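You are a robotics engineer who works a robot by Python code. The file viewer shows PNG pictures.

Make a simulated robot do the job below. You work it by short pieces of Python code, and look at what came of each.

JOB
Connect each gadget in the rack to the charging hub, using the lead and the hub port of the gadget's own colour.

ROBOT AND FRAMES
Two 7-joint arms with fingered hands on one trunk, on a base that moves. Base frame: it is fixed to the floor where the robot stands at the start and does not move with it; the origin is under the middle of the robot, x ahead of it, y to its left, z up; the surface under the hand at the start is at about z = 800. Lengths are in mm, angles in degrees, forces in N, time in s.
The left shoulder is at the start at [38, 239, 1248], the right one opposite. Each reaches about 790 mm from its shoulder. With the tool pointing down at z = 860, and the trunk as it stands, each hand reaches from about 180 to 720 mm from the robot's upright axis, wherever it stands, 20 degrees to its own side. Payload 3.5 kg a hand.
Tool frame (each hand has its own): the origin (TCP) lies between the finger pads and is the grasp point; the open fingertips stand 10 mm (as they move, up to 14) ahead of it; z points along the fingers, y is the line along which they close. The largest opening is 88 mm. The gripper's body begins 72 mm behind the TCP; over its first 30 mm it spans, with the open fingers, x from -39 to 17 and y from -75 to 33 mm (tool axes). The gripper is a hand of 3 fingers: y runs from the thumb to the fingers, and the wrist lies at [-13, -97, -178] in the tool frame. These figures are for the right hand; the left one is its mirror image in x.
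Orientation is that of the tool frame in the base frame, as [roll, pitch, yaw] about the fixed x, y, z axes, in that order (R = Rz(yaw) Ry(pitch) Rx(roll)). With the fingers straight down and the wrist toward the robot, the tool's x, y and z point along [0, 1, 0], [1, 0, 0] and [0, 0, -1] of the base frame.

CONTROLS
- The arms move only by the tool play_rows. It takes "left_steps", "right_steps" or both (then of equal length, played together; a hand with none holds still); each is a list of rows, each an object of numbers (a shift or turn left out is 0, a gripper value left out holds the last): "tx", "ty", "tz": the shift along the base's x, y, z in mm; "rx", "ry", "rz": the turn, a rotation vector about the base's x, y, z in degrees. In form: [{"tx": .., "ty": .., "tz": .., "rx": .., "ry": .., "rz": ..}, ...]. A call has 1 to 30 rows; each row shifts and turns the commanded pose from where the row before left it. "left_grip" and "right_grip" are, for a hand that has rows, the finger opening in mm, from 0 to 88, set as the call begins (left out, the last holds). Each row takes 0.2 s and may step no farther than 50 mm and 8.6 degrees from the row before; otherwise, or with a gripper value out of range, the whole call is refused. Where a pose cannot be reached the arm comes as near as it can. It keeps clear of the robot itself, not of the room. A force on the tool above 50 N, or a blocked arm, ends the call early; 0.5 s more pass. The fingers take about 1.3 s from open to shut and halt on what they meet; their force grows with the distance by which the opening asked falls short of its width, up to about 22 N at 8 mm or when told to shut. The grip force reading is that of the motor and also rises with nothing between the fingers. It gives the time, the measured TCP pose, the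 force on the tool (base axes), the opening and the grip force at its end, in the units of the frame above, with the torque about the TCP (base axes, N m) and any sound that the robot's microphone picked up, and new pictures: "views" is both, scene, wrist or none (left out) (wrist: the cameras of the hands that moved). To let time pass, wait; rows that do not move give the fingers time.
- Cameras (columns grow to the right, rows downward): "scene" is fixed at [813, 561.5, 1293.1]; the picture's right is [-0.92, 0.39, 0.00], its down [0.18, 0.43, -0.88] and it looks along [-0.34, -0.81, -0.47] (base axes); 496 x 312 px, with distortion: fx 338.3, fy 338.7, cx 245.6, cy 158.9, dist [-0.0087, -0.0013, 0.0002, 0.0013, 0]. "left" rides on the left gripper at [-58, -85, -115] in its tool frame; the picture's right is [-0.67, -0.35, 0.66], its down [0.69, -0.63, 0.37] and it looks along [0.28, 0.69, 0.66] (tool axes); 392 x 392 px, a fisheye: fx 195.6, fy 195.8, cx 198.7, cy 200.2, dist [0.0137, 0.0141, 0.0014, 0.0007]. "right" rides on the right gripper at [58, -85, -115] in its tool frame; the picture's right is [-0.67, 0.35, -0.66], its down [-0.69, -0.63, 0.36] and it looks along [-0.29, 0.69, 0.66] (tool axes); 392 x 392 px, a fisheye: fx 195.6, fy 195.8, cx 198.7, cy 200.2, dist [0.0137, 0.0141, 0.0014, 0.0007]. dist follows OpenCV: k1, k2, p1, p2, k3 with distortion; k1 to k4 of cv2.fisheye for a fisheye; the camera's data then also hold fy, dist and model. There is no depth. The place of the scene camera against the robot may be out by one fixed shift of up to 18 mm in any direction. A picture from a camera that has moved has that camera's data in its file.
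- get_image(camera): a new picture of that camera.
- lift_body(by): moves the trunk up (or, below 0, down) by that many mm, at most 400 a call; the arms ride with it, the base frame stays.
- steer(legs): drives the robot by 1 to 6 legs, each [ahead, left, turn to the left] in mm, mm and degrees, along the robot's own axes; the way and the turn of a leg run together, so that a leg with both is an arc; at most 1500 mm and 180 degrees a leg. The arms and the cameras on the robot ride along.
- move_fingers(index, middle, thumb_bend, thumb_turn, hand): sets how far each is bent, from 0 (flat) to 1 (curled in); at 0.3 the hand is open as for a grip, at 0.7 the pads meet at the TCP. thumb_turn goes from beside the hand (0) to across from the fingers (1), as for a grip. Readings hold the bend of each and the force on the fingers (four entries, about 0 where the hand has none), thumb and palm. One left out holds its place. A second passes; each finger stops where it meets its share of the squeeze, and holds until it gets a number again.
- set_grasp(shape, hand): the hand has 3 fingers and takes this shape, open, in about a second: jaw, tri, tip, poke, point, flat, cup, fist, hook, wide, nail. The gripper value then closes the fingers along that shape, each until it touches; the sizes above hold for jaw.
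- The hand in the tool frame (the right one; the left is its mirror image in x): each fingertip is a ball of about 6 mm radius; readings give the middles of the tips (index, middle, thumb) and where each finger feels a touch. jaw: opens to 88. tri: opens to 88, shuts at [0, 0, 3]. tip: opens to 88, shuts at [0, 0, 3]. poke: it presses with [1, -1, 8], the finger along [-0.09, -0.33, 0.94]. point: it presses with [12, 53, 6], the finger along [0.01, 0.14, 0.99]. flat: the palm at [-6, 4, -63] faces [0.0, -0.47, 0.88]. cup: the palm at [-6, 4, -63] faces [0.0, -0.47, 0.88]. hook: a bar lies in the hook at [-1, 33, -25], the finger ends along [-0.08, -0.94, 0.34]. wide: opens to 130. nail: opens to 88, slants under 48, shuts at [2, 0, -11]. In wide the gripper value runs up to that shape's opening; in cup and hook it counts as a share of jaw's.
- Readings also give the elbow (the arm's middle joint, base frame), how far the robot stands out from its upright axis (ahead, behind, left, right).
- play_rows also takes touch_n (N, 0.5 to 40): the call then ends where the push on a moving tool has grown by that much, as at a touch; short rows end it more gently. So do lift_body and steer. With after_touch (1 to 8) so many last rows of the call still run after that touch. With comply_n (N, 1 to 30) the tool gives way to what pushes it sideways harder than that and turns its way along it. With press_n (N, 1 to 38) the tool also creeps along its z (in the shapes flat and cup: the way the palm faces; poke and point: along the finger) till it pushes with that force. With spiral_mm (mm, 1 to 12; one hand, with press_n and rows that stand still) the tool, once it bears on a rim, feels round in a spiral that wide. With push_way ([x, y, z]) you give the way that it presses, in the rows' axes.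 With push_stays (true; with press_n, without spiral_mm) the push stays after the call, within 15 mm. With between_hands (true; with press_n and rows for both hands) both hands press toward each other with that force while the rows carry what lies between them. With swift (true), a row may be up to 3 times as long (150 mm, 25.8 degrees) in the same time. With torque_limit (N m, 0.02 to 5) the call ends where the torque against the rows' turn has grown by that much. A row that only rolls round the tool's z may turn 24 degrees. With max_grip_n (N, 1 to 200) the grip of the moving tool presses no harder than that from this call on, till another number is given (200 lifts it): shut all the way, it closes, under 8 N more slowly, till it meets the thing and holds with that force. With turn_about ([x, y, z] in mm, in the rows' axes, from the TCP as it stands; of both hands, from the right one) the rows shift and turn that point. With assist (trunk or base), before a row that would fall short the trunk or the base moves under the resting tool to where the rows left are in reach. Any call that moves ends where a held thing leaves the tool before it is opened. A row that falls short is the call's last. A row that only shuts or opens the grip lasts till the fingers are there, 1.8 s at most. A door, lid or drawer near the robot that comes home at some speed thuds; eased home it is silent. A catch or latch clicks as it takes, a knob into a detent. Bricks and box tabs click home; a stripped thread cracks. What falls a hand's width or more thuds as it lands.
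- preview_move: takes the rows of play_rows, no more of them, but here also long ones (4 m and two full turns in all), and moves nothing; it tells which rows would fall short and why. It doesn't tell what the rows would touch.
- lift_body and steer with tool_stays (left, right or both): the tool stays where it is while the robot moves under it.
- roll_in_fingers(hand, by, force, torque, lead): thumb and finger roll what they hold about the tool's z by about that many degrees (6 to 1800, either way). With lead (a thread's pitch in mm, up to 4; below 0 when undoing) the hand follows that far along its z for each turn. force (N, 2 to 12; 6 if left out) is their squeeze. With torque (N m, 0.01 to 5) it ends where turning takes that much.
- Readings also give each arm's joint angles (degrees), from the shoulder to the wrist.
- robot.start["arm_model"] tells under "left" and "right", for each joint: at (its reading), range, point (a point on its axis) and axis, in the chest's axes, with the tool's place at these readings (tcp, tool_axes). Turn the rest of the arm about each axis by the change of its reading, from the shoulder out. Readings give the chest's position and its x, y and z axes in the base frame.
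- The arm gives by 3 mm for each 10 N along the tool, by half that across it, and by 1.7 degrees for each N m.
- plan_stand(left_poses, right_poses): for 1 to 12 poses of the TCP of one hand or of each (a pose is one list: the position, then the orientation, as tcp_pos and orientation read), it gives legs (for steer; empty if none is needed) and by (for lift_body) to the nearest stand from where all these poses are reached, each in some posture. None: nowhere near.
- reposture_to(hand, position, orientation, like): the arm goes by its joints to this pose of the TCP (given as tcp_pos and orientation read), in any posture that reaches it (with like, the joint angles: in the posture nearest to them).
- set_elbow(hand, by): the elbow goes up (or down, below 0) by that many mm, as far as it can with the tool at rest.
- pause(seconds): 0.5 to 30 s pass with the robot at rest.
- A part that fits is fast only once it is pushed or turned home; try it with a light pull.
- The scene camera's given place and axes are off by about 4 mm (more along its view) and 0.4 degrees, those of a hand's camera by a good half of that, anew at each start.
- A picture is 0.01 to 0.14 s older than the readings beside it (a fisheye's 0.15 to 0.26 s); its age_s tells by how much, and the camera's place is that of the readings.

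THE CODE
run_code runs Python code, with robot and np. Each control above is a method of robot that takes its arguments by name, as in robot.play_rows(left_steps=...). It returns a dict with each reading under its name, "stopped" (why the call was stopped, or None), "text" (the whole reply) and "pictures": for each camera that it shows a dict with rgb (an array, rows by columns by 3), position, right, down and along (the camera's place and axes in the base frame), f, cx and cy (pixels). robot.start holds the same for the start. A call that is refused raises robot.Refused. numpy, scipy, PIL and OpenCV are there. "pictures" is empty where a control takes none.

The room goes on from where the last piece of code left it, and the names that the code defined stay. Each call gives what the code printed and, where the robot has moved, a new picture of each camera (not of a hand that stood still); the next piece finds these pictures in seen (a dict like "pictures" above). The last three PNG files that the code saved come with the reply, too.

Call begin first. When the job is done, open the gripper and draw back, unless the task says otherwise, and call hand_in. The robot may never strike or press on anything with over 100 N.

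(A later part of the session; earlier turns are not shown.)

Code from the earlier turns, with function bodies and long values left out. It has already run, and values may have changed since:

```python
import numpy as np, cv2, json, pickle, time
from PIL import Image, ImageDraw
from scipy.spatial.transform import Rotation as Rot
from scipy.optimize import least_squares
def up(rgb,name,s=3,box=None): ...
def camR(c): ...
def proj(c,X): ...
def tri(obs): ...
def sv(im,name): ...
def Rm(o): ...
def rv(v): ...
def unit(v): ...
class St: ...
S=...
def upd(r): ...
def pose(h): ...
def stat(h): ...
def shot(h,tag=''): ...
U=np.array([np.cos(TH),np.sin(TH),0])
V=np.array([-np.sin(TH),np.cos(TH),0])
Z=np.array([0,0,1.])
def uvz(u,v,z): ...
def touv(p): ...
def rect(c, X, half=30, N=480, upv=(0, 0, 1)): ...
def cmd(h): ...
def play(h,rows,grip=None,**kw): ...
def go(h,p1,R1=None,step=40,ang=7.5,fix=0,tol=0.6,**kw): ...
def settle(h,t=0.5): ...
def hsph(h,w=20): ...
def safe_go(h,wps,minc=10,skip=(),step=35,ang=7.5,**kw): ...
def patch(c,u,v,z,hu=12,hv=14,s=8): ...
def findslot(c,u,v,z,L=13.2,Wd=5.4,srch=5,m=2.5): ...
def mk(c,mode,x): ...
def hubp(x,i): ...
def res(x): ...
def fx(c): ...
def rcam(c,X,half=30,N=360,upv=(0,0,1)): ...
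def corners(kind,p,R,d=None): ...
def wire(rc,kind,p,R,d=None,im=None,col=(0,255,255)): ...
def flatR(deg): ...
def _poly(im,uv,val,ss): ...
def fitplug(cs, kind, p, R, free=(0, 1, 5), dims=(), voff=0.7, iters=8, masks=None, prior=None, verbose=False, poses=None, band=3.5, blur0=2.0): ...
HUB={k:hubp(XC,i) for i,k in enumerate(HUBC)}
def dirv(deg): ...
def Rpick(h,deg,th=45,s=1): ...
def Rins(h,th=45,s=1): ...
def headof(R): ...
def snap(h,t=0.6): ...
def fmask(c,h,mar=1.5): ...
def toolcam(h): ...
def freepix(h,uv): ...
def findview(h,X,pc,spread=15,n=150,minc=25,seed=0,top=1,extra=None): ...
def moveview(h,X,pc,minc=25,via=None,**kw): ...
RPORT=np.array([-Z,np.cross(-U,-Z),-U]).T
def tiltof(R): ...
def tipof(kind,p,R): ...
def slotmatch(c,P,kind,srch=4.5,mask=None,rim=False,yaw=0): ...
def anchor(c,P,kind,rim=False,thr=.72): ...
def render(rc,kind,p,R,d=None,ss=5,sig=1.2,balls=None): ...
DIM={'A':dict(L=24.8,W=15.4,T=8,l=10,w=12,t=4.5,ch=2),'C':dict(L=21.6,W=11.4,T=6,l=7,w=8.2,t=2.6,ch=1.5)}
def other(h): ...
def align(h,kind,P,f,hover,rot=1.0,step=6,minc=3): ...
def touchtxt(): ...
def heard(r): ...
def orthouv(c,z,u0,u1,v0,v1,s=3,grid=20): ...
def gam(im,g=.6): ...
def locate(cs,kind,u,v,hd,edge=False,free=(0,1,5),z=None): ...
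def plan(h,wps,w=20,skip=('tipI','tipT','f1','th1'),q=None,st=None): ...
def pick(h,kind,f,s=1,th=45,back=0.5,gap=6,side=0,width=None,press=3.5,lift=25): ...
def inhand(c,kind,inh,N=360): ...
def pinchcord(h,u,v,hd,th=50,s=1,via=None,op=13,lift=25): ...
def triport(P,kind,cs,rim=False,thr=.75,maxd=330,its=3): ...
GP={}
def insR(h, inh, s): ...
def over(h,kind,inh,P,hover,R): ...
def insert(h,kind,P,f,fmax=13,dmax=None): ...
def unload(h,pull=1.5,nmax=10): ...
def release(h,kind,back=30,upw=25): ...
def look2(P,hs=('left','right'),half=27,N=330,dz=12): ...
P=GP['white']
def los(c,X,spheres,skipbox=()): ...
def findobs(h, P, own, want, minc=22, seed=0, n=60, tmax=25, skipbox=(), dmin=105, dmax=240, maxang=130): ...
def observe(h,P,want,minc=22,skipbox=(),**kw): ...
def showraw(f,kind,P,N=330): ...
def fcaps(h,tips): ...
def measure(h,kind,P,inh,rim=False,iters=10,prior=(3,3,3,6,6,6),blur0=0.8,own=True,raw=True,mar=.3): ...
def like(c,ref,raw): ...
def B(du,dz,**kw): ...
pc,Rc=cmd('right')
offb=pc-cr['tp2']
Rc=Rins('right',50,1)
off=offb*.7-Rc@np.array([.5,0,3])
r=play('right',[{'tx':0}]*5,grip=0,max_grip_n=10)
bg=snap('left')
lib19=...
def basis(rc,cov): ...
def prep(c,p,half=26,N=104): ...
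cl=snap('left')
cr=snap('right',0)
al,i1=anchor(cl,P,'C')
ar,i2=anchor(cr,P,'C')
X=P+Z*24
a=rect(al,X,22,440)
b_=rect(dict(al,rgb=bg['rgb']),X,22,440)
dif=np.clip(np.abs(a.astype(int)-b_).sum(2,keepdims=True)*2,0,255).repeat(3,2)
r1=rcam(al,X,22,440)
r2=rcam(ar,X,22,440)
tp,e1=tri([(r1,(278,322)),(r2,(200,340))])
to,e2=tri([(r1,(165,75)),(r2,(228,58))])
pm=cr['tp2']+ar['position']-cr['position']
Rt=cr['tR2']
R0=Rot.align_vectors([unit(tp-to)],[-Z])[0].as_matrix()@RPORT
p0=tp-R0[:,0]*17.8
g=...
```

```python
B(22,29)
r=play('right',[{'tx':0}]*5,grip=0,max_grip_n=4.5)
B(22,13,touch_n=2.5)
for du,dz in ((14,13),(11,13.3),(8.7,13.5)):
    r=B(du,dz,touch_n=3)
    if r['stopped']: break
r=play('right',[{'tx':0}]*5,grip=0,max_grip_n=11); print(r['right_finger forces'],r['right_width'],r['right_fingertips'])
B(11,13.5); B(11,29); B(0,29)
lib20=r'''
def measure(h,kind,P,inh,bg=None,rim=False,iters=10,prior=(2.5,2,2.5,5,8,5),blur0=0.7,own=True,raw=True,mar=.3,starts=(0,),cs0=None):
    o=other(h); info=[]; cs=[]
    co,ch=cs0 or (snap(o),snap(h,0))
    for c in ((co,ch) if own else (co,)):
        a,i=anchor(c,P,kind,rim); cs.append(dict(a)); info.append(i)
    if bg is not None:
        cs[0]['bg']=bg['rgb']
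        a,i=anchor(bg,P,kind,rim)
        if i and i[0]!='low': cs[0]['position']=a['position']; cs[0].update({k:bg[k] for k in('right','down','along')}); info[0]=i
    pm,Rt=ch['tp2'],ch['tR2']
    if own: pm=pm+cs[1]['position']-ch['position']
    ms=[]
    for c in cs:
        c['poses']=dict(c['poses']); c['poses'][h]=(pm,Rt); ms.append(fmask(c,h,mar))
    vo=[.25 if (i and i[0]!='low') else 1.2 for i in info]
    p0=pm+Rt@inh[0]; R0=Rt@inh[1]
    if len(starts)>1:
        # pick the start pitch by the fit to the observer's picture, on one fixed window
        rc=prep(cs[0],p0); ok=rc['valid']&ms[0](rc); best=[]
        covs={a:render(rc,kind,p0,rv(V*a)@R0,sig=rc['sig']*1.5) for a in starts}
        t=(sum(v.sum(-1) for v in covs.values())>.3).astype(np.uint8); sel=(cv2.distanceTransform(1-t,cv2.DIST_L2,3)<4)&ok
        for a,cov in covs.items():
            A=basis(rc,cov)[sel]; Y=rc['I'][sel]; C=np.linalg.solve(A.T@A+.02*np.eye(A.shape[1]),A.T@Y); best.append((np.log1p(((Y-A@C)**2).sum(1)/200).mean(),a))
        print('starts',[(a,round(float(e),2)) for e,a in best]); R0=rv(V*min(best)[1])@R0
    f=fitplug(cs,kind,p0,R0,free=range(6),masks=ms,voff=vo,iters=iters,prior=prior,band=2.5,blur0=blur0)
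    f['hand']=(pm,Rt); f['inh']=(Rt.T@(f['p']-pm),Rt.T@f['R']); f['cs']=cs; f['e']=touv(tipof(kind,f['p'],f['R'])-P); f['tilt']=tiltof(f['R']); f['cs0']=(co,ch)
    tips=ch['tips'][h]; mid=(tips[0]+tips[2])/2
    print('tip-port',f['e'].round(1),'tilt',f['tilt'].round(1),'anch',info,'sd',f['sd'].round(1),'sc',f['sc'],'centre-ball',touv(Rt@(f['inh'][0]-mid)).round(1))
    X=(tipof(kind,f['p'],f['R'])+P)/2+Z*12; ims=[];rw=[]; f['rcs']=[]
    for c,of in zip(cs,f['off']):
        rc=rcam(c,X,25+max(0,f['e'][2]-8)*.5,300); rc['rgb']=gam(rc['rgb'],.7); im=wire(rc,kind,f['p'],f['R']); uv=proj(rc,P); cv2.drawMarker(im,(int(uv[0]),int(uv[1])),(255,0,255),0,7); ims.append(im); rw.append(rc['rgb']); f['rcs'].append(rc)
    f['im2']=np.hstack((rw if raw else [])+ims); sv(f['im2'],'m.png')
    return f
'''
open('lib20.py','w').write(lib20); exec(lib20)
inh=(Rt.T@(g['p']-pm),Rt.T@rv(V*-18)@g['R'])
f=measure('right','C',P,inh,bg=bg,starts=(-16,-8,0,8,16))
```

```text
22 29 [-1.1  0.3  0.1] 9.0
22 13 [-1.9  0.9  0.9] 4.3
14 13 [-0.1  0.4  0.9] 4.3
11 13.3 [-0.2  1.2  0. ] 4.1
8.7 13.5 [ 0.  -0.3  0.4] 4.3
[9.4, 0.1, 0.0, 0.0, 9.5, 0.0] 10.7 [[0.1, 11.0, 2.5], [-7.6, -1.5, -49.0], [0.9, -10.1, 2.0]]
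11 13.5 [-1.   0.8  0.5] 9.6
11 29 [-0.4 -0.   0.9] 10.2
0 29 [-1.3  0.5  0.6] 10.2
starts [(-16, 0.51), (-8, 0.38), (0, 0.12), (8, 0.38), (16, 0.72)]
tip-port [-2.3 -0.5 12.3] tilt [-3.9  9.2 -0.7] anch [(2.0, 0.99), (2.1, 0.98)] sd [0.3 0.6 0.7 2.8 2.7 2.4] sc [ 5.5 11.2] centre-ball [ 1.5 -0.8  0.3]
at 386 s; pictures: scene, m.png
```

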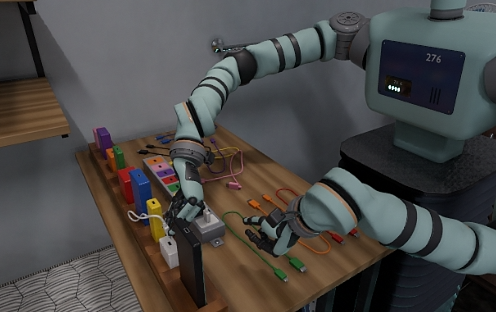

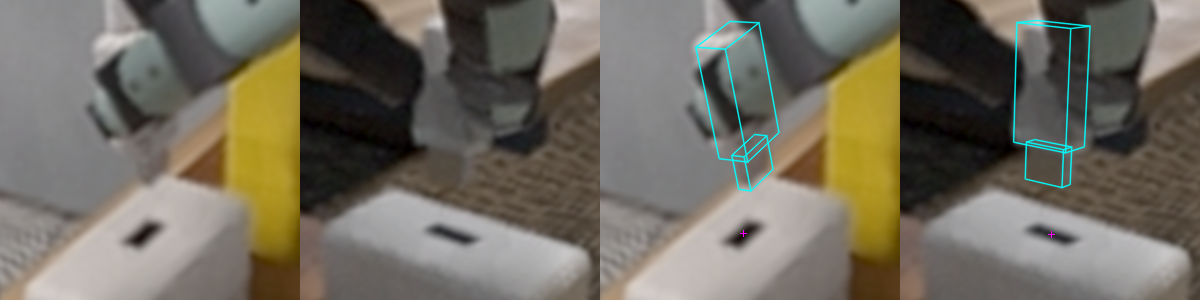

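```python
align('right','C',P,f,5.5,rot=.95); stat('right')
f=measure('right','C',P,f['inh'],bg=bg,prior=(1.5,1.5,1.5,3,4,3))
```

```text
right p [756.1  88.3 895.4] o [ 174.3   48.5 -173.7] F [ 0.4 -0.1 -0.6] w 9.4 g 10.9 q [ 74  40 -69  74  79 -23 -49] el [ 476 -265 1068] stop None
tip-port [0.6 0.2 6.2] tilt [-0.3  3.   1.3] anch [(2.0, 0.99), (1.8, 0.94)] sd [0.3 0.4 0.5 1.9 2.  1.7] sc [10.5 20.2] centre-ball [ 2.6 -0.6  0.6]
at 388 s; pictures: scene, right, m.png
```

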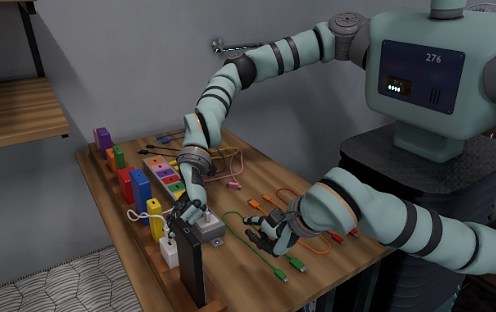

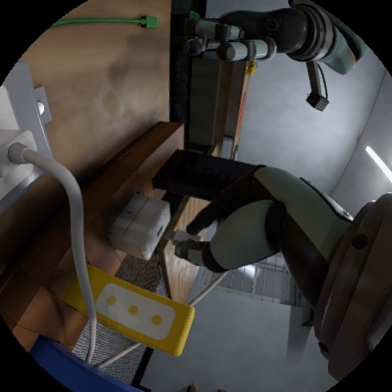

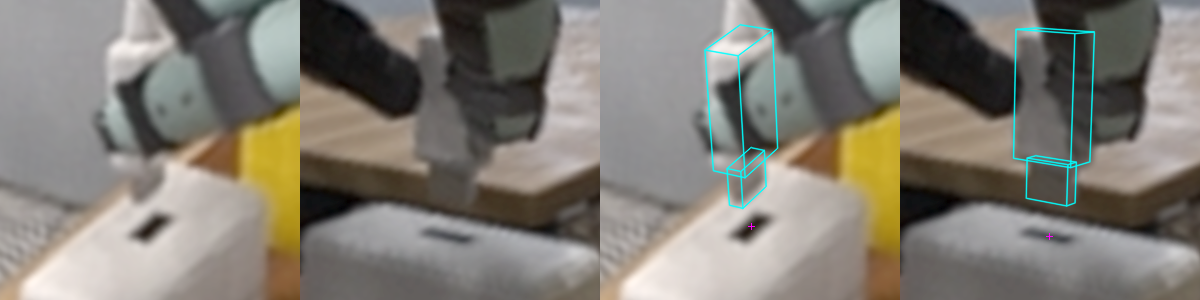

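```python
rs=[c for c in S.shots if c['h']=='right'][-4:]
settle('right',3); rs.append(snap('right'))
tc=toolcam('right')
sv(np.hstack([gam(rect(dict(tc,rgb=c['rgb']),np.array([4,0,7.]),20,300,(-.7,0,-.7)),.55) for c in rs]),'a.png')
print(S.r['right_finger forces'],S.r['right_width'],touchtxt())
```

```text
[10.7, 0.0, 0.0, 0.1, 10.6, 0.0] 10.0 ['right_touch: [[-0.2, 7.8, 3.1], -, [-0.1, -5.8, 1.8]]']
at 391 s; pictures: scene, a.png
```

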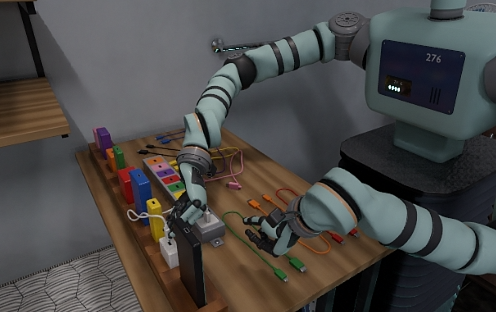

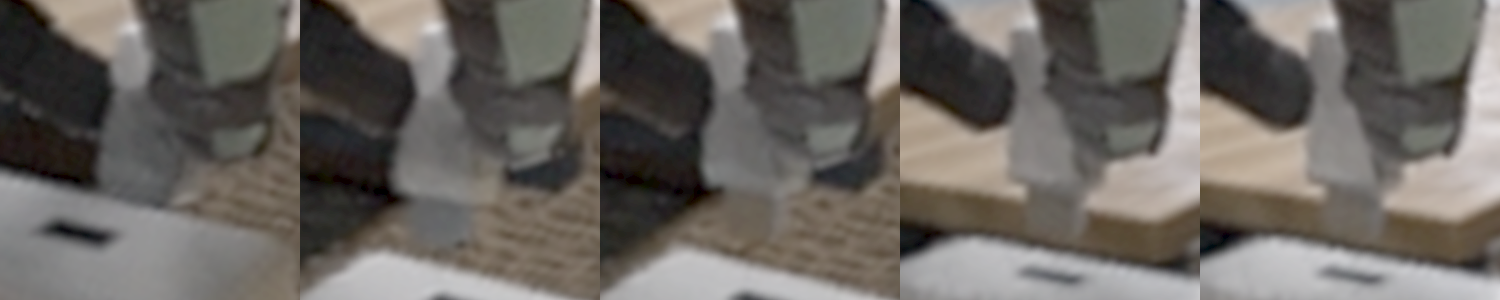

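```python
lib21=r'''
def gap(h):
    t=np.array(S.r[h+'_fingertips']); return t[0][1]-t[2][1]
def insert(h,kind,P,f,fmax=13,dmax=None,start=True,hgt=None,rimF=5.5):
    dmax=dmax or DIM[kind]['l']+8
    if start:
        e=f['e']; d=-(U*e[0]+V*e[1]); play(h,[dict(tx=d[0],ty=d[1],tz=-(e[2]-2.5))]); hgt=2.5
        S.F0=touv(settle(h,.8)[h+'_ft_force'])
    F=np.zeros(3); snap_=False; log=[]
    while hgt>-dmax:
        d=(U*F[0]+V*F[1])*0.12*(1 if hgt<0 else 0)
        r=play(h,[dict(tx=d[0],ty=d[1],tz=-1.0),{'tx':0},{'tx':0}]); hgt-=1; F=touv(r[h+'_ft_force'])-S.F0
        hd=heard(r); log.append('%.1f:%.0f(%.0f,%.0f)g%.0f,w%.0f%s'%(hgt,F[2],F[0],F[1],r[h+'_finger forces'][0],gap(h),' '+hd[0] if hd else ''))
        if r['stopped']: log.append(r['stopped']); break
        if snap_: break
        if hd and 'snap' in hd[0]: snap_=True
        if F[2]>fmax and not snap_: break
        if hgt>-3.1 and F[2]>rimF: log.append('on the rim?'); break
    print(' '.join(log)); S.hgt=hgt
    return snap_
'''
open('lib21.py','w').write(lib21); exec(lib21)
ok=insert('right','C',P,f,dmax=3.4); sv(look2(P),'a.png')
```

```text
1.5:0(1,1)g11,w20 0.5:1(-1,0)g11,w20 -0.5:1(0,1)g11,w20 -1.5:2(-0,1)g11,w20 -2.5:2(0,1)g11,w20 -3.5:4(-1,1)g11,w20
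at 398 s; pictures: scene, right, a.png
```

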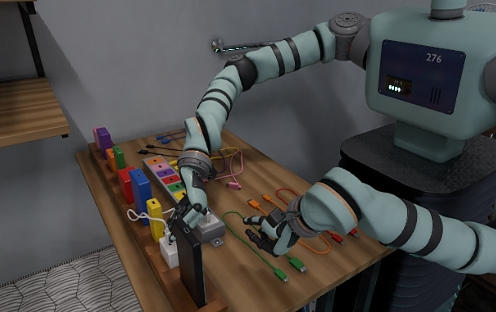

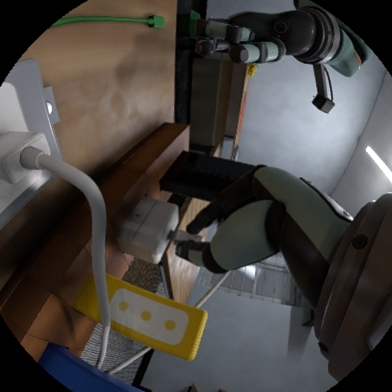

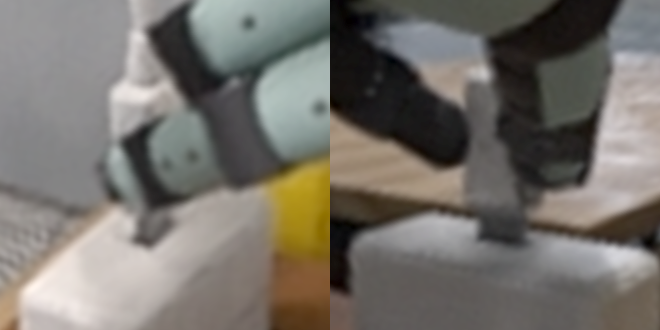

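```python
ok=insert('right','C',P,f,start=False,hgt=S.hgt,fmax=12); print(ok,touchtxt()); sv(look2(P),'a.png')
```

```text
-4.5:4(-1,2)g11,w20 -5.5:7(-2,1)g11,w20 -6.5:7(-0,-0)g11,w20 -7.5:7(-1,0)g11,w20 -8.5:8(-1,1)g11,w20 -9.5:9(-1,1)g11,w20 -10.5:10(-2,-1)g11,w20 -11.5:8(-1,0)g11,w20 heard: snap -12.5:9(-1,1)g11,w20
True ['right_touch: [[0.0, 7.6, 2.8], -, [0.3, -5.7, 1.8]]']
at 404 s; pictures: scene, right, a.png
```

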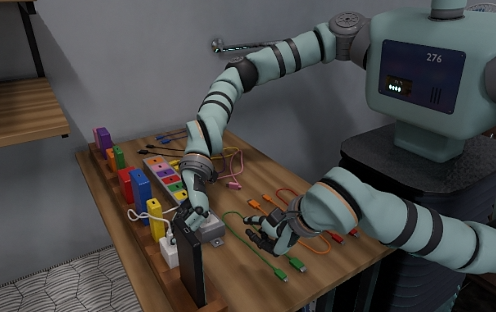

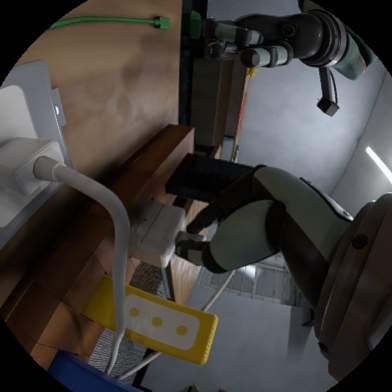

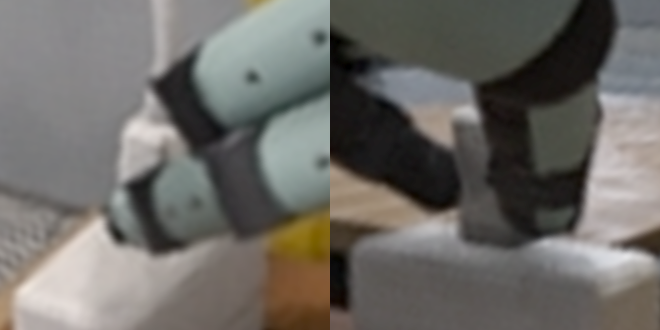

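```python
unload('right',pull=-2.5)
release('right','C')
a=look2(P)
p,R=cmd('left'); print(safe_go('left',[(p+V*50+Z*70-U*50,R),(uvz(540,170,1030),Rm([180,0,100]))],minc=20))
p,R=cmd('right'); print(safe_go('right',[(p-U*50+Z*70,R),(uvz(560,-300,1000),Rm([180,0,130]))],minc=10)); stat('right'); stat('left')
sv(a,'a.png')
```

```text
unload 8.0 6.6 5.3 3.7 0.9
True
True
right p [ 602.1 -200.2  998.8] o [179.9   0.1 130.2] F [ 0.2  0.2 -0.1] w 21.0 g 0.2 q [ 61  95 -49 118 106 -58  28] el [ 327 -473 1194] stop None
left p [ 504.   260.  1030.6] o [-179.9    0.   100. ] F [-0.3 -0.3  0.8] w 9.2 g 0.0 q [  89   73  -65  131   96 -100  112] el [ 272  514 1202] stop None
at 421 s; pictures: scene, right, left, a.png
```

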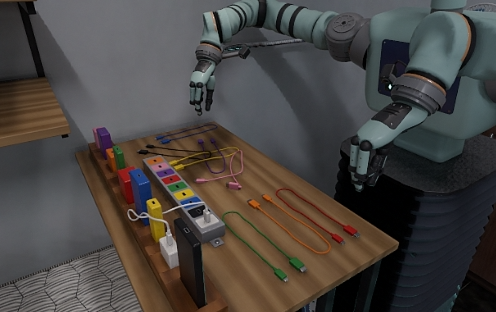

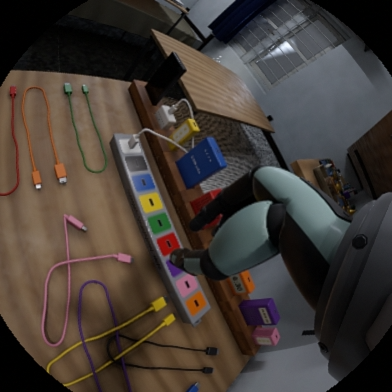

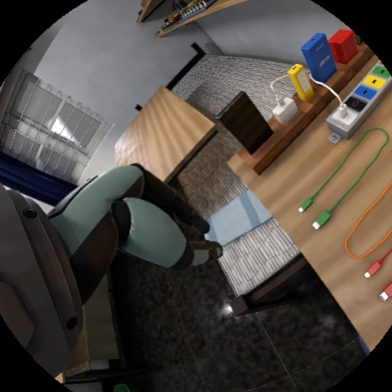

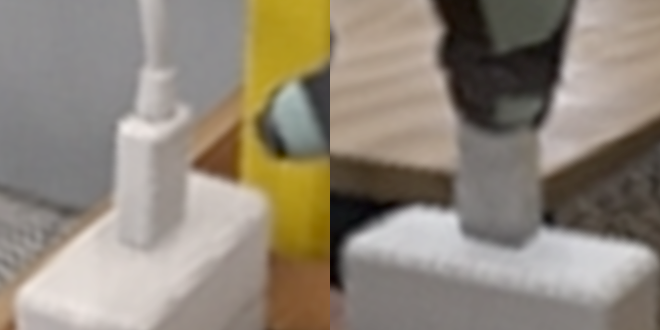

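```python
wps=[(uvz(470,-420,920),Rpick('right',20,45)),(uvz(425,-434,810),Rpick('right',10,45)),(uvz(420,-430,1130),Rpick('right',10,45))]
plan('right',wps)
```

```text
[ 116  127 -143  140   27  -56  168] 28.8 (78.4, 'fore1.00', 'bar') el [  94. -524. 1201.]
[ 104  125 -143  135   27  -47  168] 93.3 (13.8, 'f2', 'table') el [ 100. -523. 1217.]
[ 166  143 -120  140  110 -130  160] 76.7 (39.4, 'fore1.00', 'bar') el [ 112. -521. 1108.]
right hand would fall short: row 12, 13, 14, 15 (row 12: joint 4, 7 at its end (1 is at the shoulder); short by 51.0 mm and 0.0 degrees; the last pose is in reach with the trunk moved by -50.0 mm; with assist the robot looks for a place from which the rows are in reach)
at 421 s; pictures: scene
```

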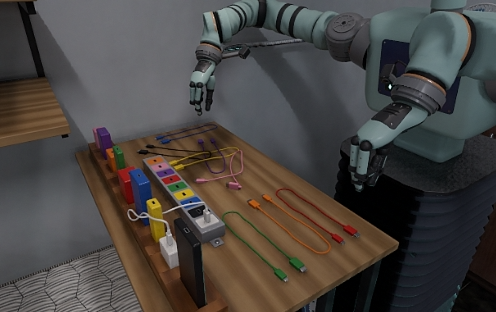

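```python
def trunk(z,stay='both'):
    by=z-S.r['chest position'][2]
    if abs(by)<8: return
    r=upd(robot.lift_body(by=float(by),tool_stays=stay)); S.cmd={}; print('trunk',r['stopped'],r['chest position'])
trunk(1245); stat('right'); stat('left')
wps=[(uvz(470,-420,920),Rpick('right',25,45)),(uvz(425,-434,810),Rpick('right',20,45)),(uvz(450,-430,1130),Rpick('right',20,45))]
plan('right',wps)
```

```text
trunk None [66.5, 9.7, 1246.4]
right p [ 602.5 -200.5  998.4] o [180.   -0.2 129.8] F [-0.1  0.3  0. ] w 21.0 g 0.1 q [ 50  82 -58 109  89 -48  26] el [ 329 -464 1244] stop None
left p [ 502.8  260.5 1030.8] o [-179.8    0.   100. ] F [ 0.1 -0.3  0.1] w 9.2 g 0.1 q [ 71  64 -71 124  74 -90 108] el [ 258  499 1246] stop None
[-18  60  -9 123  14 -61 148] 0.1 (44.2, 'fore1.00', 'bar') el [  48. -498. 1098.]
[-23  46 -14 108 -11 -48 153] 0.0 (13.8, 'f2', 'table') el [  11. -449. 1047.]
[-62  93  55 140  55 -72 164] 4.0 (42.9, 'f2', 'table') el [  53. -533. 1310.]
every row is in reach
at 423 s; pictures: scene
```

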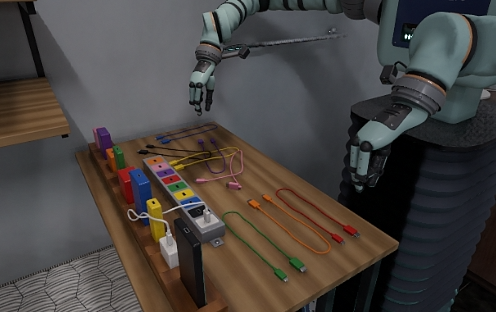

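```python
R=pinchcord('right',426,-434.5,18,th=48,via=[(uvz(490,-410,930),Rpick('right',30,45))])
p,R=cmd('right'); go('right',p+Z*75,step=8); stat('right')
c=snap('right'); up(c['rgb'],'a.png',2.2,(0,60,300,392))
```

```text
touch ball z 806.6 ['right_touch: [-, -, [-3.3, -15.4, 9.1]]']
right p [ 492.5 -358.3  833.6] o [179.8 -47.5  28.2] F [-0.5  0.1  0.2] w 0.1 g 14.4 q [-26  41  -7 112 -10 -48 146] el [  66 -424 1042] stop None
right p [ 492.2 -358.   908.7] o [179.8 -47.5  28.2] F [ 0.7  0.9 -0.8] w 0.1 g 13.6 q [-29  48  -1 126   5 -59 145] el [  64 -456 1074] stop None
at 440 s; pictures: scene, right, a.png
```

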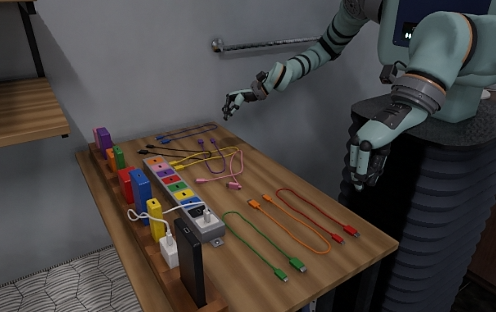

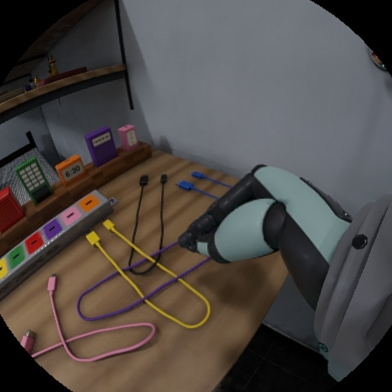

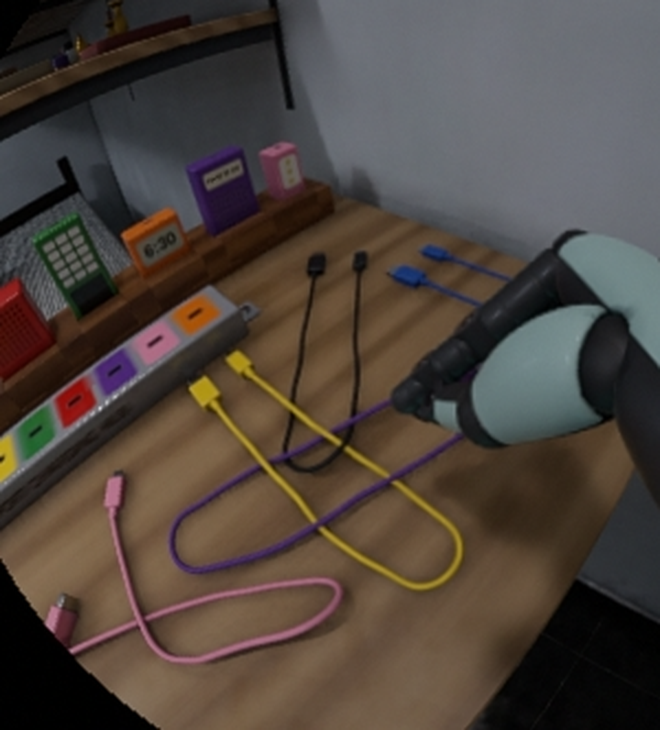

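```python
R=Rm([180,0,10])
plan('right',[(uvz(440,-434,900),R),(uvz(426,-434,806),R),(uvz(440,-420,1130),Rpick('right',10,55))])
R2=Rm([180,0,190])
plan('right',[(uvz(450,-400,920),Rm([180,0,100])),(uvz(430,-434,880),R2),(uvz(426,-434,806),R2)])
R3=Rm([180,0,100])
plan('right',[(uvz(420,-411,900),R3),(uvz(396,-411,806),R3),(uvz(430,-411,1100),Rpick('right',50,45))])
```

```text
[   7   29    0  112   59 -157  153] 0.0 (94.5, 'fore1.00', 'bar') el [ 158. -385.  988.]
[   4   38  -16  101   47 -127  152] 0.0 (20.0, 'f2', 'table') el [ 139. -420. 1008.]
[-40  85  36 140  52 -77 168] 37.7 (45.7, 'fore1.00', 'bar') el [  45. -537. 1253.]
right hand would fall short: row 10, 11 (row 10: joint 4, 7 at its end (1 is at the shoulder); short by 19.0 mm and 3.0 degrees; the last pose is in reach with the trunk moved by 50.0 mm; with assist the robot looks for a place from which the rows are in reach)
[ 10  93 -41 122  45 -41  76] 0.0 (52.8, 'fore1.00', 'bar') el [ 145. -539. 1250.]
[ 26  81 -51  82 150 -75 -84] 0.4 (34.1, 'fore0.25', 'bar') el [ 193. -526. 1199.]
[ 24  71 -53  71 146 -74 -91] 0.0 (20.0, 'f2', 'table') el [ 204. -508. 1148.]
every row is in reach
[  2  95 -40 123  33 -36  82] 0.0 (54.8, 'fore1.00', 'bar') el [ 130. -541. 1256.]
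[ -3  79 -42 112  18 -34  82] 0.0 (20.0, 'f2', 'table') el [ 111. -532. 1172.]
[-62  82  48 133  60 -32 108] 0.2 (50.1, 'f2', 'table') el [  -1. -525. 1280.]
every row is in reach
at 443 s; pictures: scene
```

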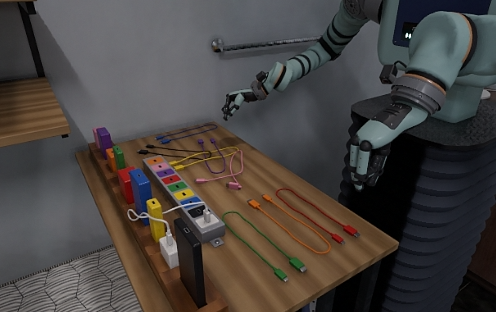

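```python
def nailcord(h,u,v,yaw,lift=30,via=None):
    R=Rm([180,0,yaw]); NP=np.array([2.5*(1 if h=='right' else -1),0,-11.3])
    if via: safe_go(h,via,minc=15)
    if S.r[h+'_shape']!='nail': upd(robot.set_grasp(shape='nail',hand=h))
    play(h,[{'tx':0}]*7,grip=14)
    tgt=uvz(u,v,824)-R@NP
    if not safe_go(h,[(tgt+Z*30,R),(tgt,R)],minc=0,skip=('tipI','tipT','f1','th1'),step=20): return None
    c=snap(h,.5); e=tgt-c['tp2']; play(h,[dict(tx=e[0],ty=e[1])])
    r=play(h,[dict(tz=-2)]*13,touch_n=3); p,Rt=pose(h); print('touch ball z',(p+Rt@NP)[2].round(1),touchtxt())
    r=play(h,[{'tx':0}]*5,grip=0,max_grip_n=5,press_n=3); stat(h); print(r[h+'_fingertips'],r[h+'_finger forces'],touchtxt())
    r=play(h,[dict(tz=lift/5)]*5); stat(h)
    return R
R=nailcord('right',428,-434.5,12,via=[(uvz(450,-430,900),Rm([180,0,12]))])
c=snap('right'); up(c['rgb'],'a.png',2.2,(60,130,300,392))
```

```text
touch ball z 805.4 ['right_touch: [[5.2, 8.8, -5.7], -, -]']
right p [ 492.9 -357.2  795.7] o [-180.    -0.2   12.2] F [ 0.9 -1.1  4. ] w 0.0 g 4.8 q [   1   34  -12  101   40 -123  144] el [ 193 -376  993] stop None
[[3.2, 4.3, -8.9], [-7.6, -2.1, -48.1], [1.8, -6.7, -11.1]] [3.5, 0.0, 0.0, 0.1, 0.0, 0.1] ['right_touch: [[6.3, 1.7, -3.8], -, -]']
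right p [ 494.  -357.4  823.6] o [-179.9   -0.2   12.2] F [ 0.7 -0.9 -0.8] w 0.0 g 5.0 q [   1   33   -7  106   43 -130  143] el [ 190 -371  988] stop None
at 461 s; pictures: scene, right, a.png
```

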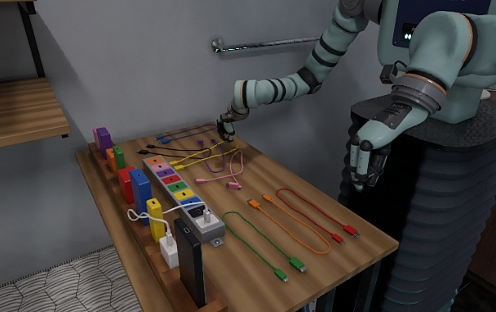

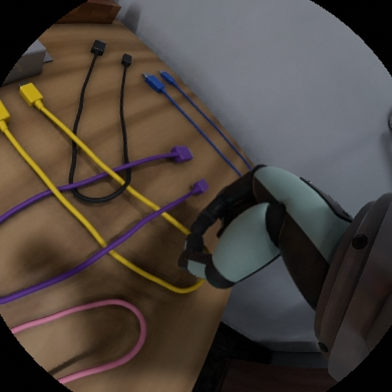

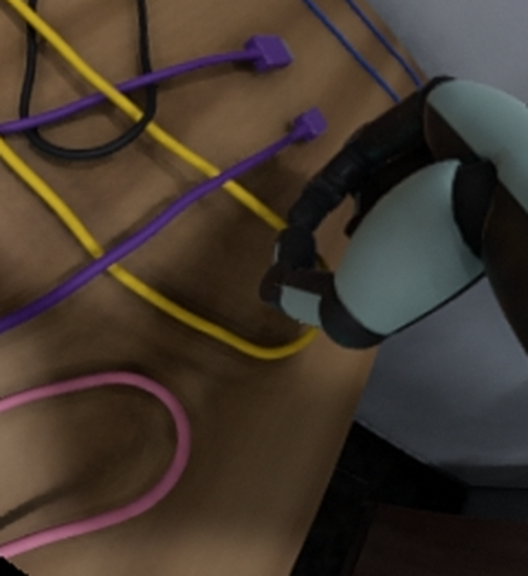

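```python
p,R=cmd('right'); go('right',p+Z*70-U*20,step=7); stat('right')
c=snap('right'); up(c['rgb'],'a.png',2.0,(0,60,300,392))
```

```text
right p [ 473.6 -360.4  895.2] o [-179.9   -0.2   12.2] F [ 0.2 -0.2 -0.2] w 0.0 g 5.2 q [   0   24    6  120   49 -152  141] el [ 181 -340  970] stop None
at 464 s; pictures: scene, right, a.png
```

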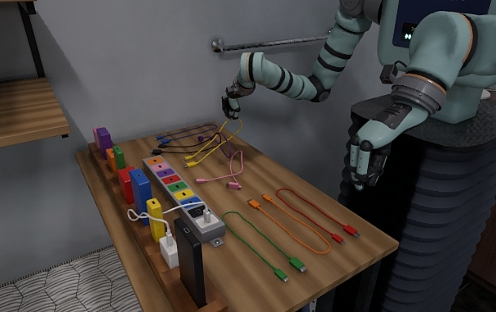

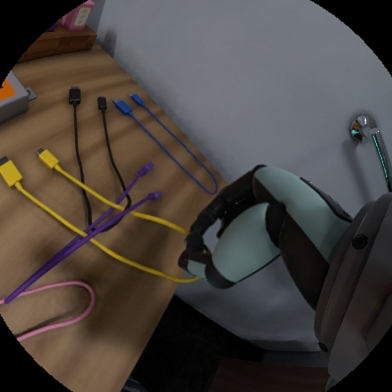

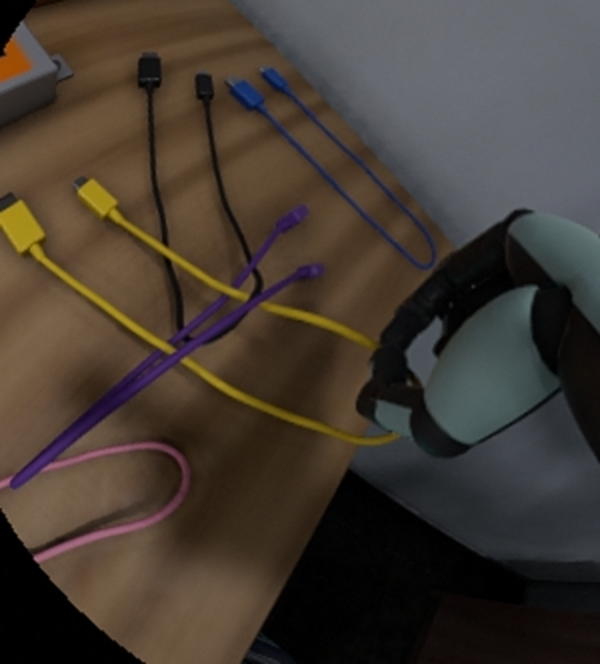

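```python
wps=[(uvz(420,-440,1000),Rpick('right',15,30))]
plan('right',wps+[(uvz(470,-430,1140),Rpick('right',25,55))])
print(safe_go('right',wps,step=8,ang=3,minc=25)); stat('right')
c=snap('right'); cs_=shot('scene'); up(cs_['rgb'],'a.png',4,(130,50,310,210))
```

```text
[ -15   40   16  139   48 -111  130] 0.0 (123.7, 'f3', 'bar') el [  46. -437. 1026.]
[-30  73  33 139  52 -70 145] 0.4 (60.5, 'fore1.00', 'bar') el [  33. -527. 1188.]
every row is in reach
True
right p [ 487.6 -360.9  997.4] o [-179.7  -29.9   24.2] F [ 0.   0.4 -0.1] w 0.0 g 5.2 q [ -14   38   16  140   48 -114  129] el [ 123 -416 1017] stop None
at 471 s; pictures: scene, right, a.png
```

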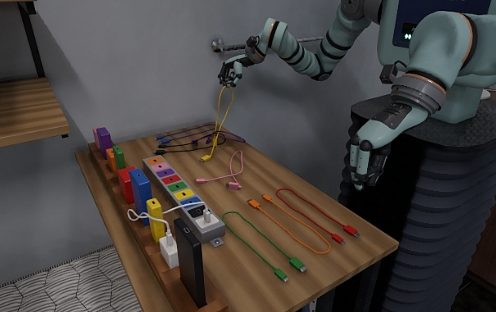

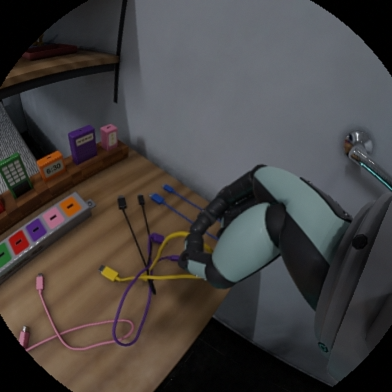

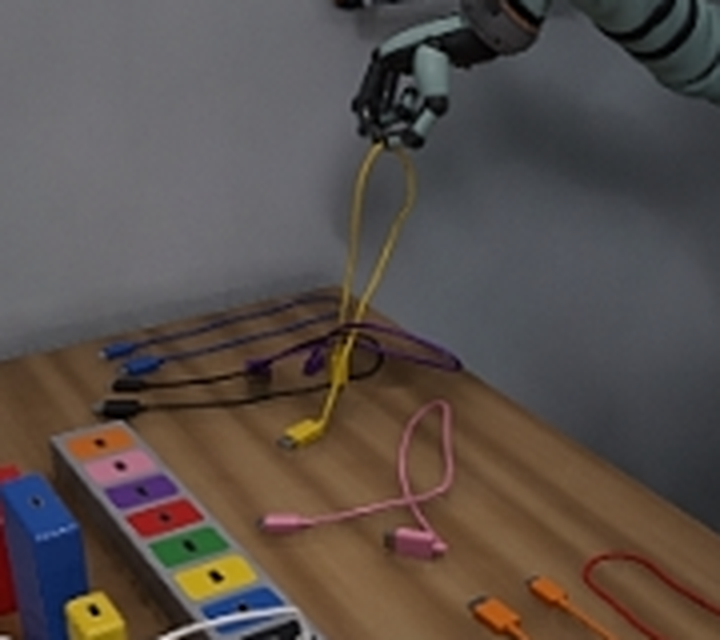

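```python
ims=[]
for w in [(uvz(440,-437,1045),Rpick('right',18,38)),(uvz(455,-433,1090),Rpick('right',21,46)),(uvz(470,-430,1135),Rpick('right',25,55))]:
    print(safe_go('right',[w],step=8,ang=3,minc=25),heard(S.r)); settle('right',.6)
    ims.append(np.array(Image.fromarray(shot('scene')['rgb']).crop((150,20,270,190)).resize((420,595),Image.LANCZOS)))
stat('right'); sv(gam(np.hstack(ims),.8),'a.png')
```

```text
True []
True []
True []
right p [ 535.7 -342.6 1131.8] o [-179.1  -55.    34.1] F [ 0.   0.3 -0.1] w 0.0 g 5.0 q [ -7  42  33 141  62 -96 122] el [ 156 -428 1028] stop None
at 479 s; pictures: scene, right, a.png
```

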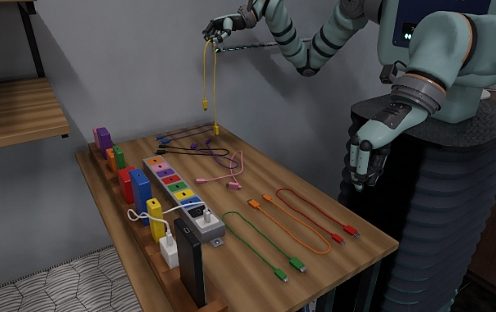

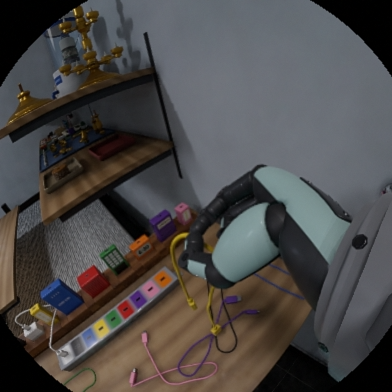

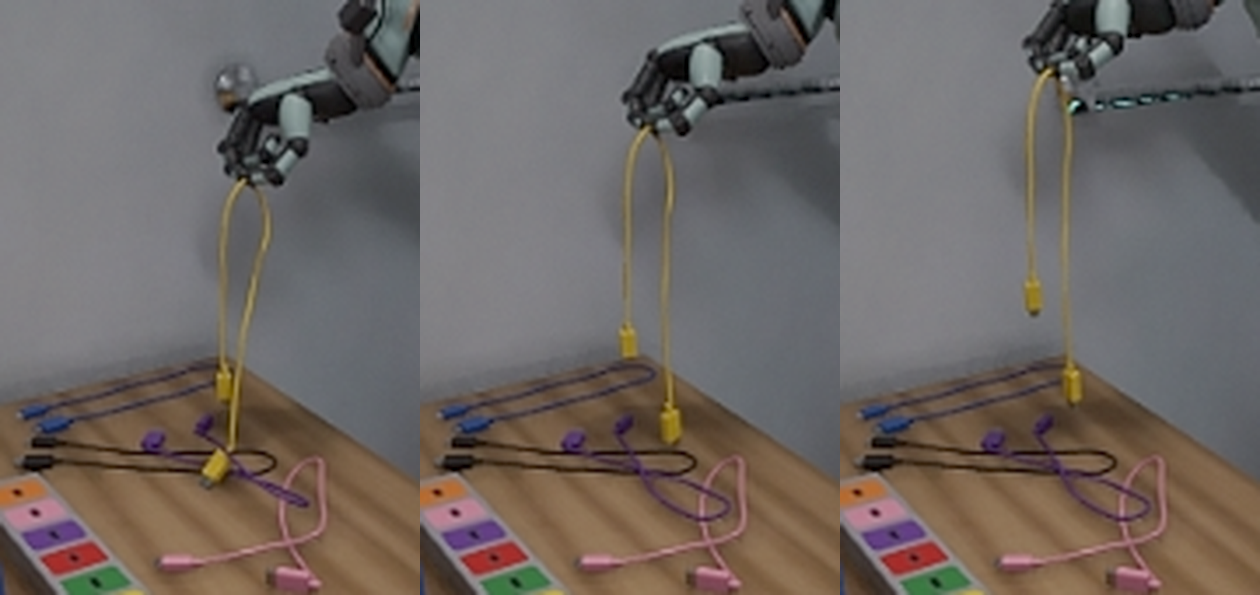

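```python
wps=[(uvz(520,-300,1140),Rpick('right',70,50)),(uvz(595,-205,1130),Rpick('right',120,45))]
plan('right',wps+[(uvz(560,-200,980),Rpick('right',120,45)),(uvz(400,-210,812),Rpick('right',115,35))])
print(safe_go('right',wps,step=10,ang=3,minc=25)); stat('right')
settle('right',3); c=snap('right'); cl=snap('left',0); cs_=shot('scene'); up(cs_['rgb'],'a.png',4,(130,20,270,230)); up(c['rgb'],'b.png',2,(40,160,300,392))
```

```text
[  9  52  18 126  91 -83  88] 0.0 (81.1, 'fore1.00', 'bar') el [ 163. -479. 1072.]
[  45   45   -7   83  127 -102   43] 0.0 (82.9, 'fore1.00', 'bar') el [ 324. -415. 1121.]
[ 28  35  -5  84 115 -95  26] 0.0 (146.2, 'fore1.00', 'bar') el [ 264. -394. 1038.]
[ -8  24  -1 103  91 -80   5] 0.0 (19.4, 'f2', 'table') el [  73. -360.  971.]
every row is in reach
True
right p [ 622.1  -99.6 1128. ] o [-179.7  -45.2  129.5] F [-0.1  0.5  0.3] w 0.0 g 4.8 q [  45   45   -8   84  126 -102   44] el [ 389 -358 1114] stop None
at 490 s; pictures: scene, right, a.png, b.png
```

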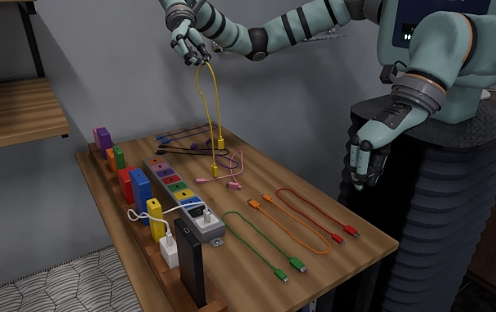

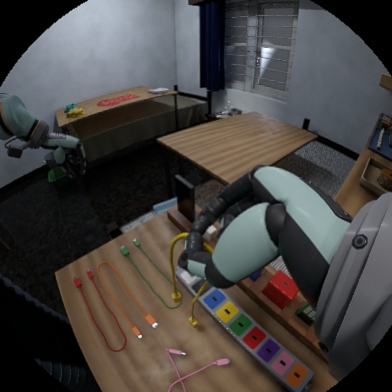

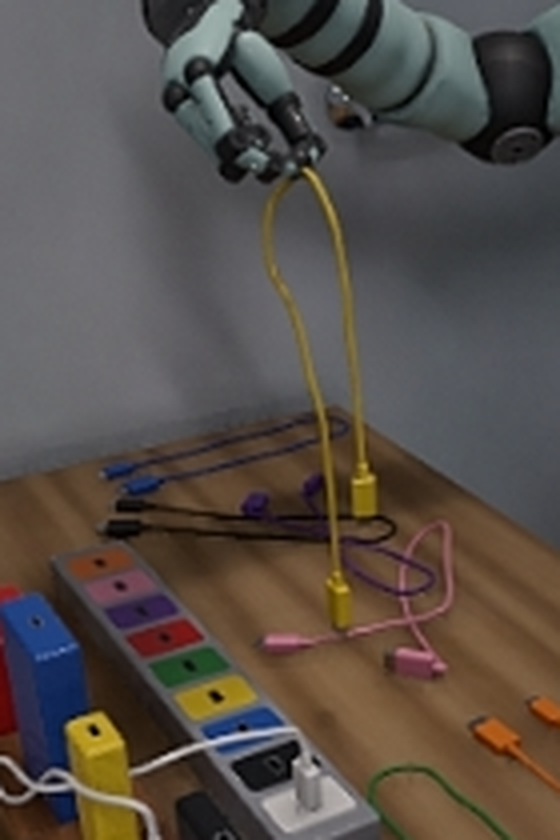

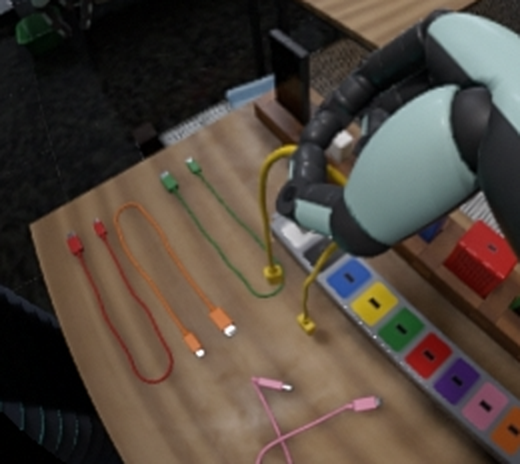

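```python
sc0=robot.start['pictures']['scene']
pts=[(HUB['white'],(589,484)),(HUB['orange'],(379,243)),(HUB['green'],(469,346)),(HUB['yellow'],(496,376)),(HUB['pink'],(400,266)),(GP['yellow'],(373,410)),(GP['white'],(441,573)),(GP['blue'],(316,302))]
def scc(x):
    d=dict(sc0); d['position']=sc0['position']+x[:3]; d['right'],d['down'],d['along']=camR(sc0)@rv(x[3:]); return d
s=least_squares(lambda x:np.r_[np.ravel([proj(scc(x),P_)-((np.array(u)+.5)/4-.5+[60,100]) for P_,u in pts])/.3,x[:3]/12,x[3:]/.3],np.zeros(6)); print(s.x,np.abs(s.fun[:16]).max()*.3)
SC=scc(s.x)
def scene():
    c=shot('scene'); d=dict(SC); d['rgb']=c['rgb']; d['h']='scene'; return d
for a,b in (((214.6,170.3),(193.3,321.7)),((220.6,142.8),(176.3,296.7))):
    X,e=tri([(SC,a),(c,b)]); print(touv(X),e)
```

```text
[  1.5    1.07 -11.    -0.18   0.06   0.27] 0.29320610554614746
[ 585.07 -206.68  881.73] [0.581583262852545, 0.7606462777936849]
[ 581.03 -177.24  964.22] [0.23632334583441145, 0.3450340345376401]
at 490 s; pictures: none, as the robot has not moved
```

```python
pc,Rc=cmd('right'); p0=pc.copy()
def rel(du,dv,dz,R=None,step=6): return go('right',p0+uvz(du,dv,dz),R,step=step,ang=3)
ims=[]
def sc_(): ims.append(np.array(Image.fromarray(shot('scene')['rgb']).crop((170,110,280,220)).resize((385,385),Image.LANCZOS)))
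rel(16,-14,-50); settle('right',1); rel(16,-14,-61,step=3); rel(-25,-14,-82,step=4); sc_()
rel(-10,2,-110); rel(12,4,-138); settle('right',1); rel(12,4,-147,step=3); sc_()
rel(-25,4,-165,step=4); sc_()
rel(-100,2,-235,Rpick('right',118,40)); rel(-165,0,-318,Rpick('right',115,30)); sc_(); stat('right')
sv(np.hstack(ims),'a.png')
```

```text
SHORT right 4.6 0.3
SHORT right 4.2 0.3
SHORT right 4.1 0.2
SHORT right 5.0 0.3
SHORT right 4.6 0.5
SHORT right 4.3 0.4
right p [ 458.7 -127.   808.1] o [-179.5  -29.9  124.6] F [ 0.1  0.4 -0.5] w 0.0 g 4.7 q [ -4  23  -3 103  83 -79   7] el [ 158 -334  967] stop None
at 514 s; pictures: scene, right, a.png
```

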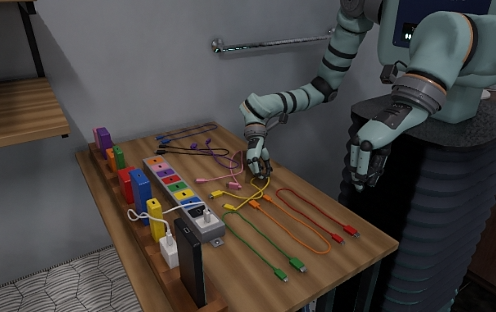

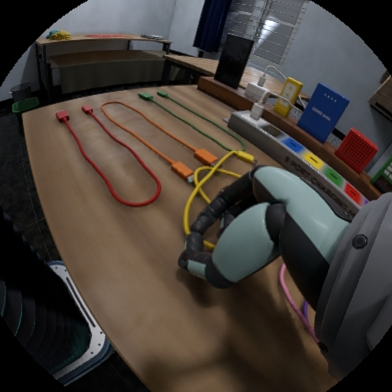

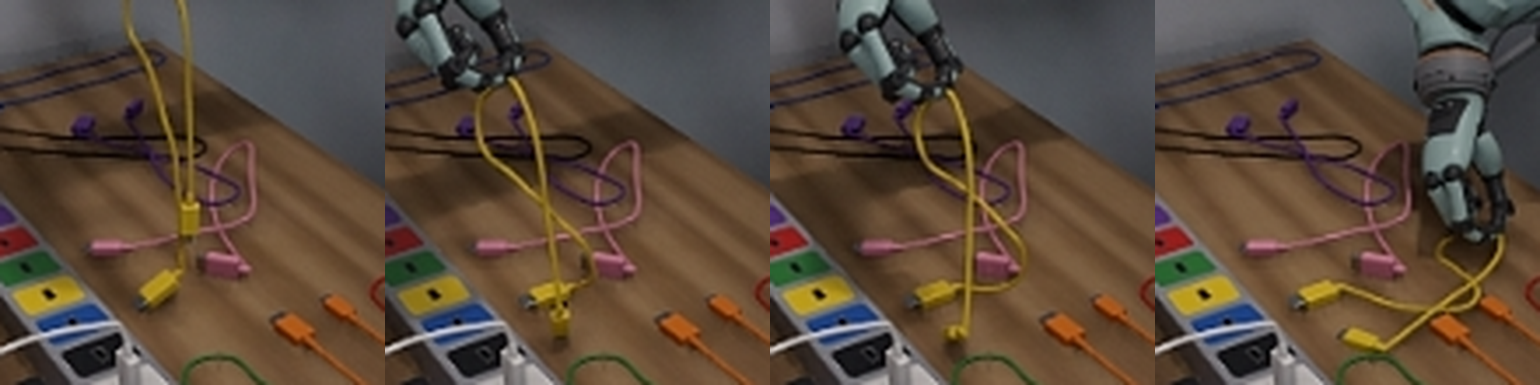

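```python
play('right',[{'tx':0}]*5,grip=26); p,R=cmd('right'); go('right',p+Z*70,step=10)
upd(robot.set_grasp(shape='tip',hand='right')); play('right',[{'tx':0}]*7,grip=22)
print(safe_go('right',[(uvz(560,-300,930),Rm([180,0,120]))],minc=20)); c1=snap('right')
print(safe_go('right',[(uvz(610,-540,930),Rm([180,0,80]))],minc=20)); c2=snap('right'); stat('right')
sv(np.hstack([orthouv(c1,804,380,700,-330,-100,2.4,20),gam(orthouv(c2,804,380,700,-680,-300,2.4,20),.8)]),'a.png')
```

```text
SHORT right 5.6 0.3
True
True
right p [ 695.8 -428.7  931.8] o [-179.8   -0.2   80.1] F [-0.3 -0.2 -0.5] w 22.5 g 0.1 q [ 25  44  11  72  56 -80  30] el [ 312 -392 1063] stop None
at 527 s; pictures: scene, right, a.png
```

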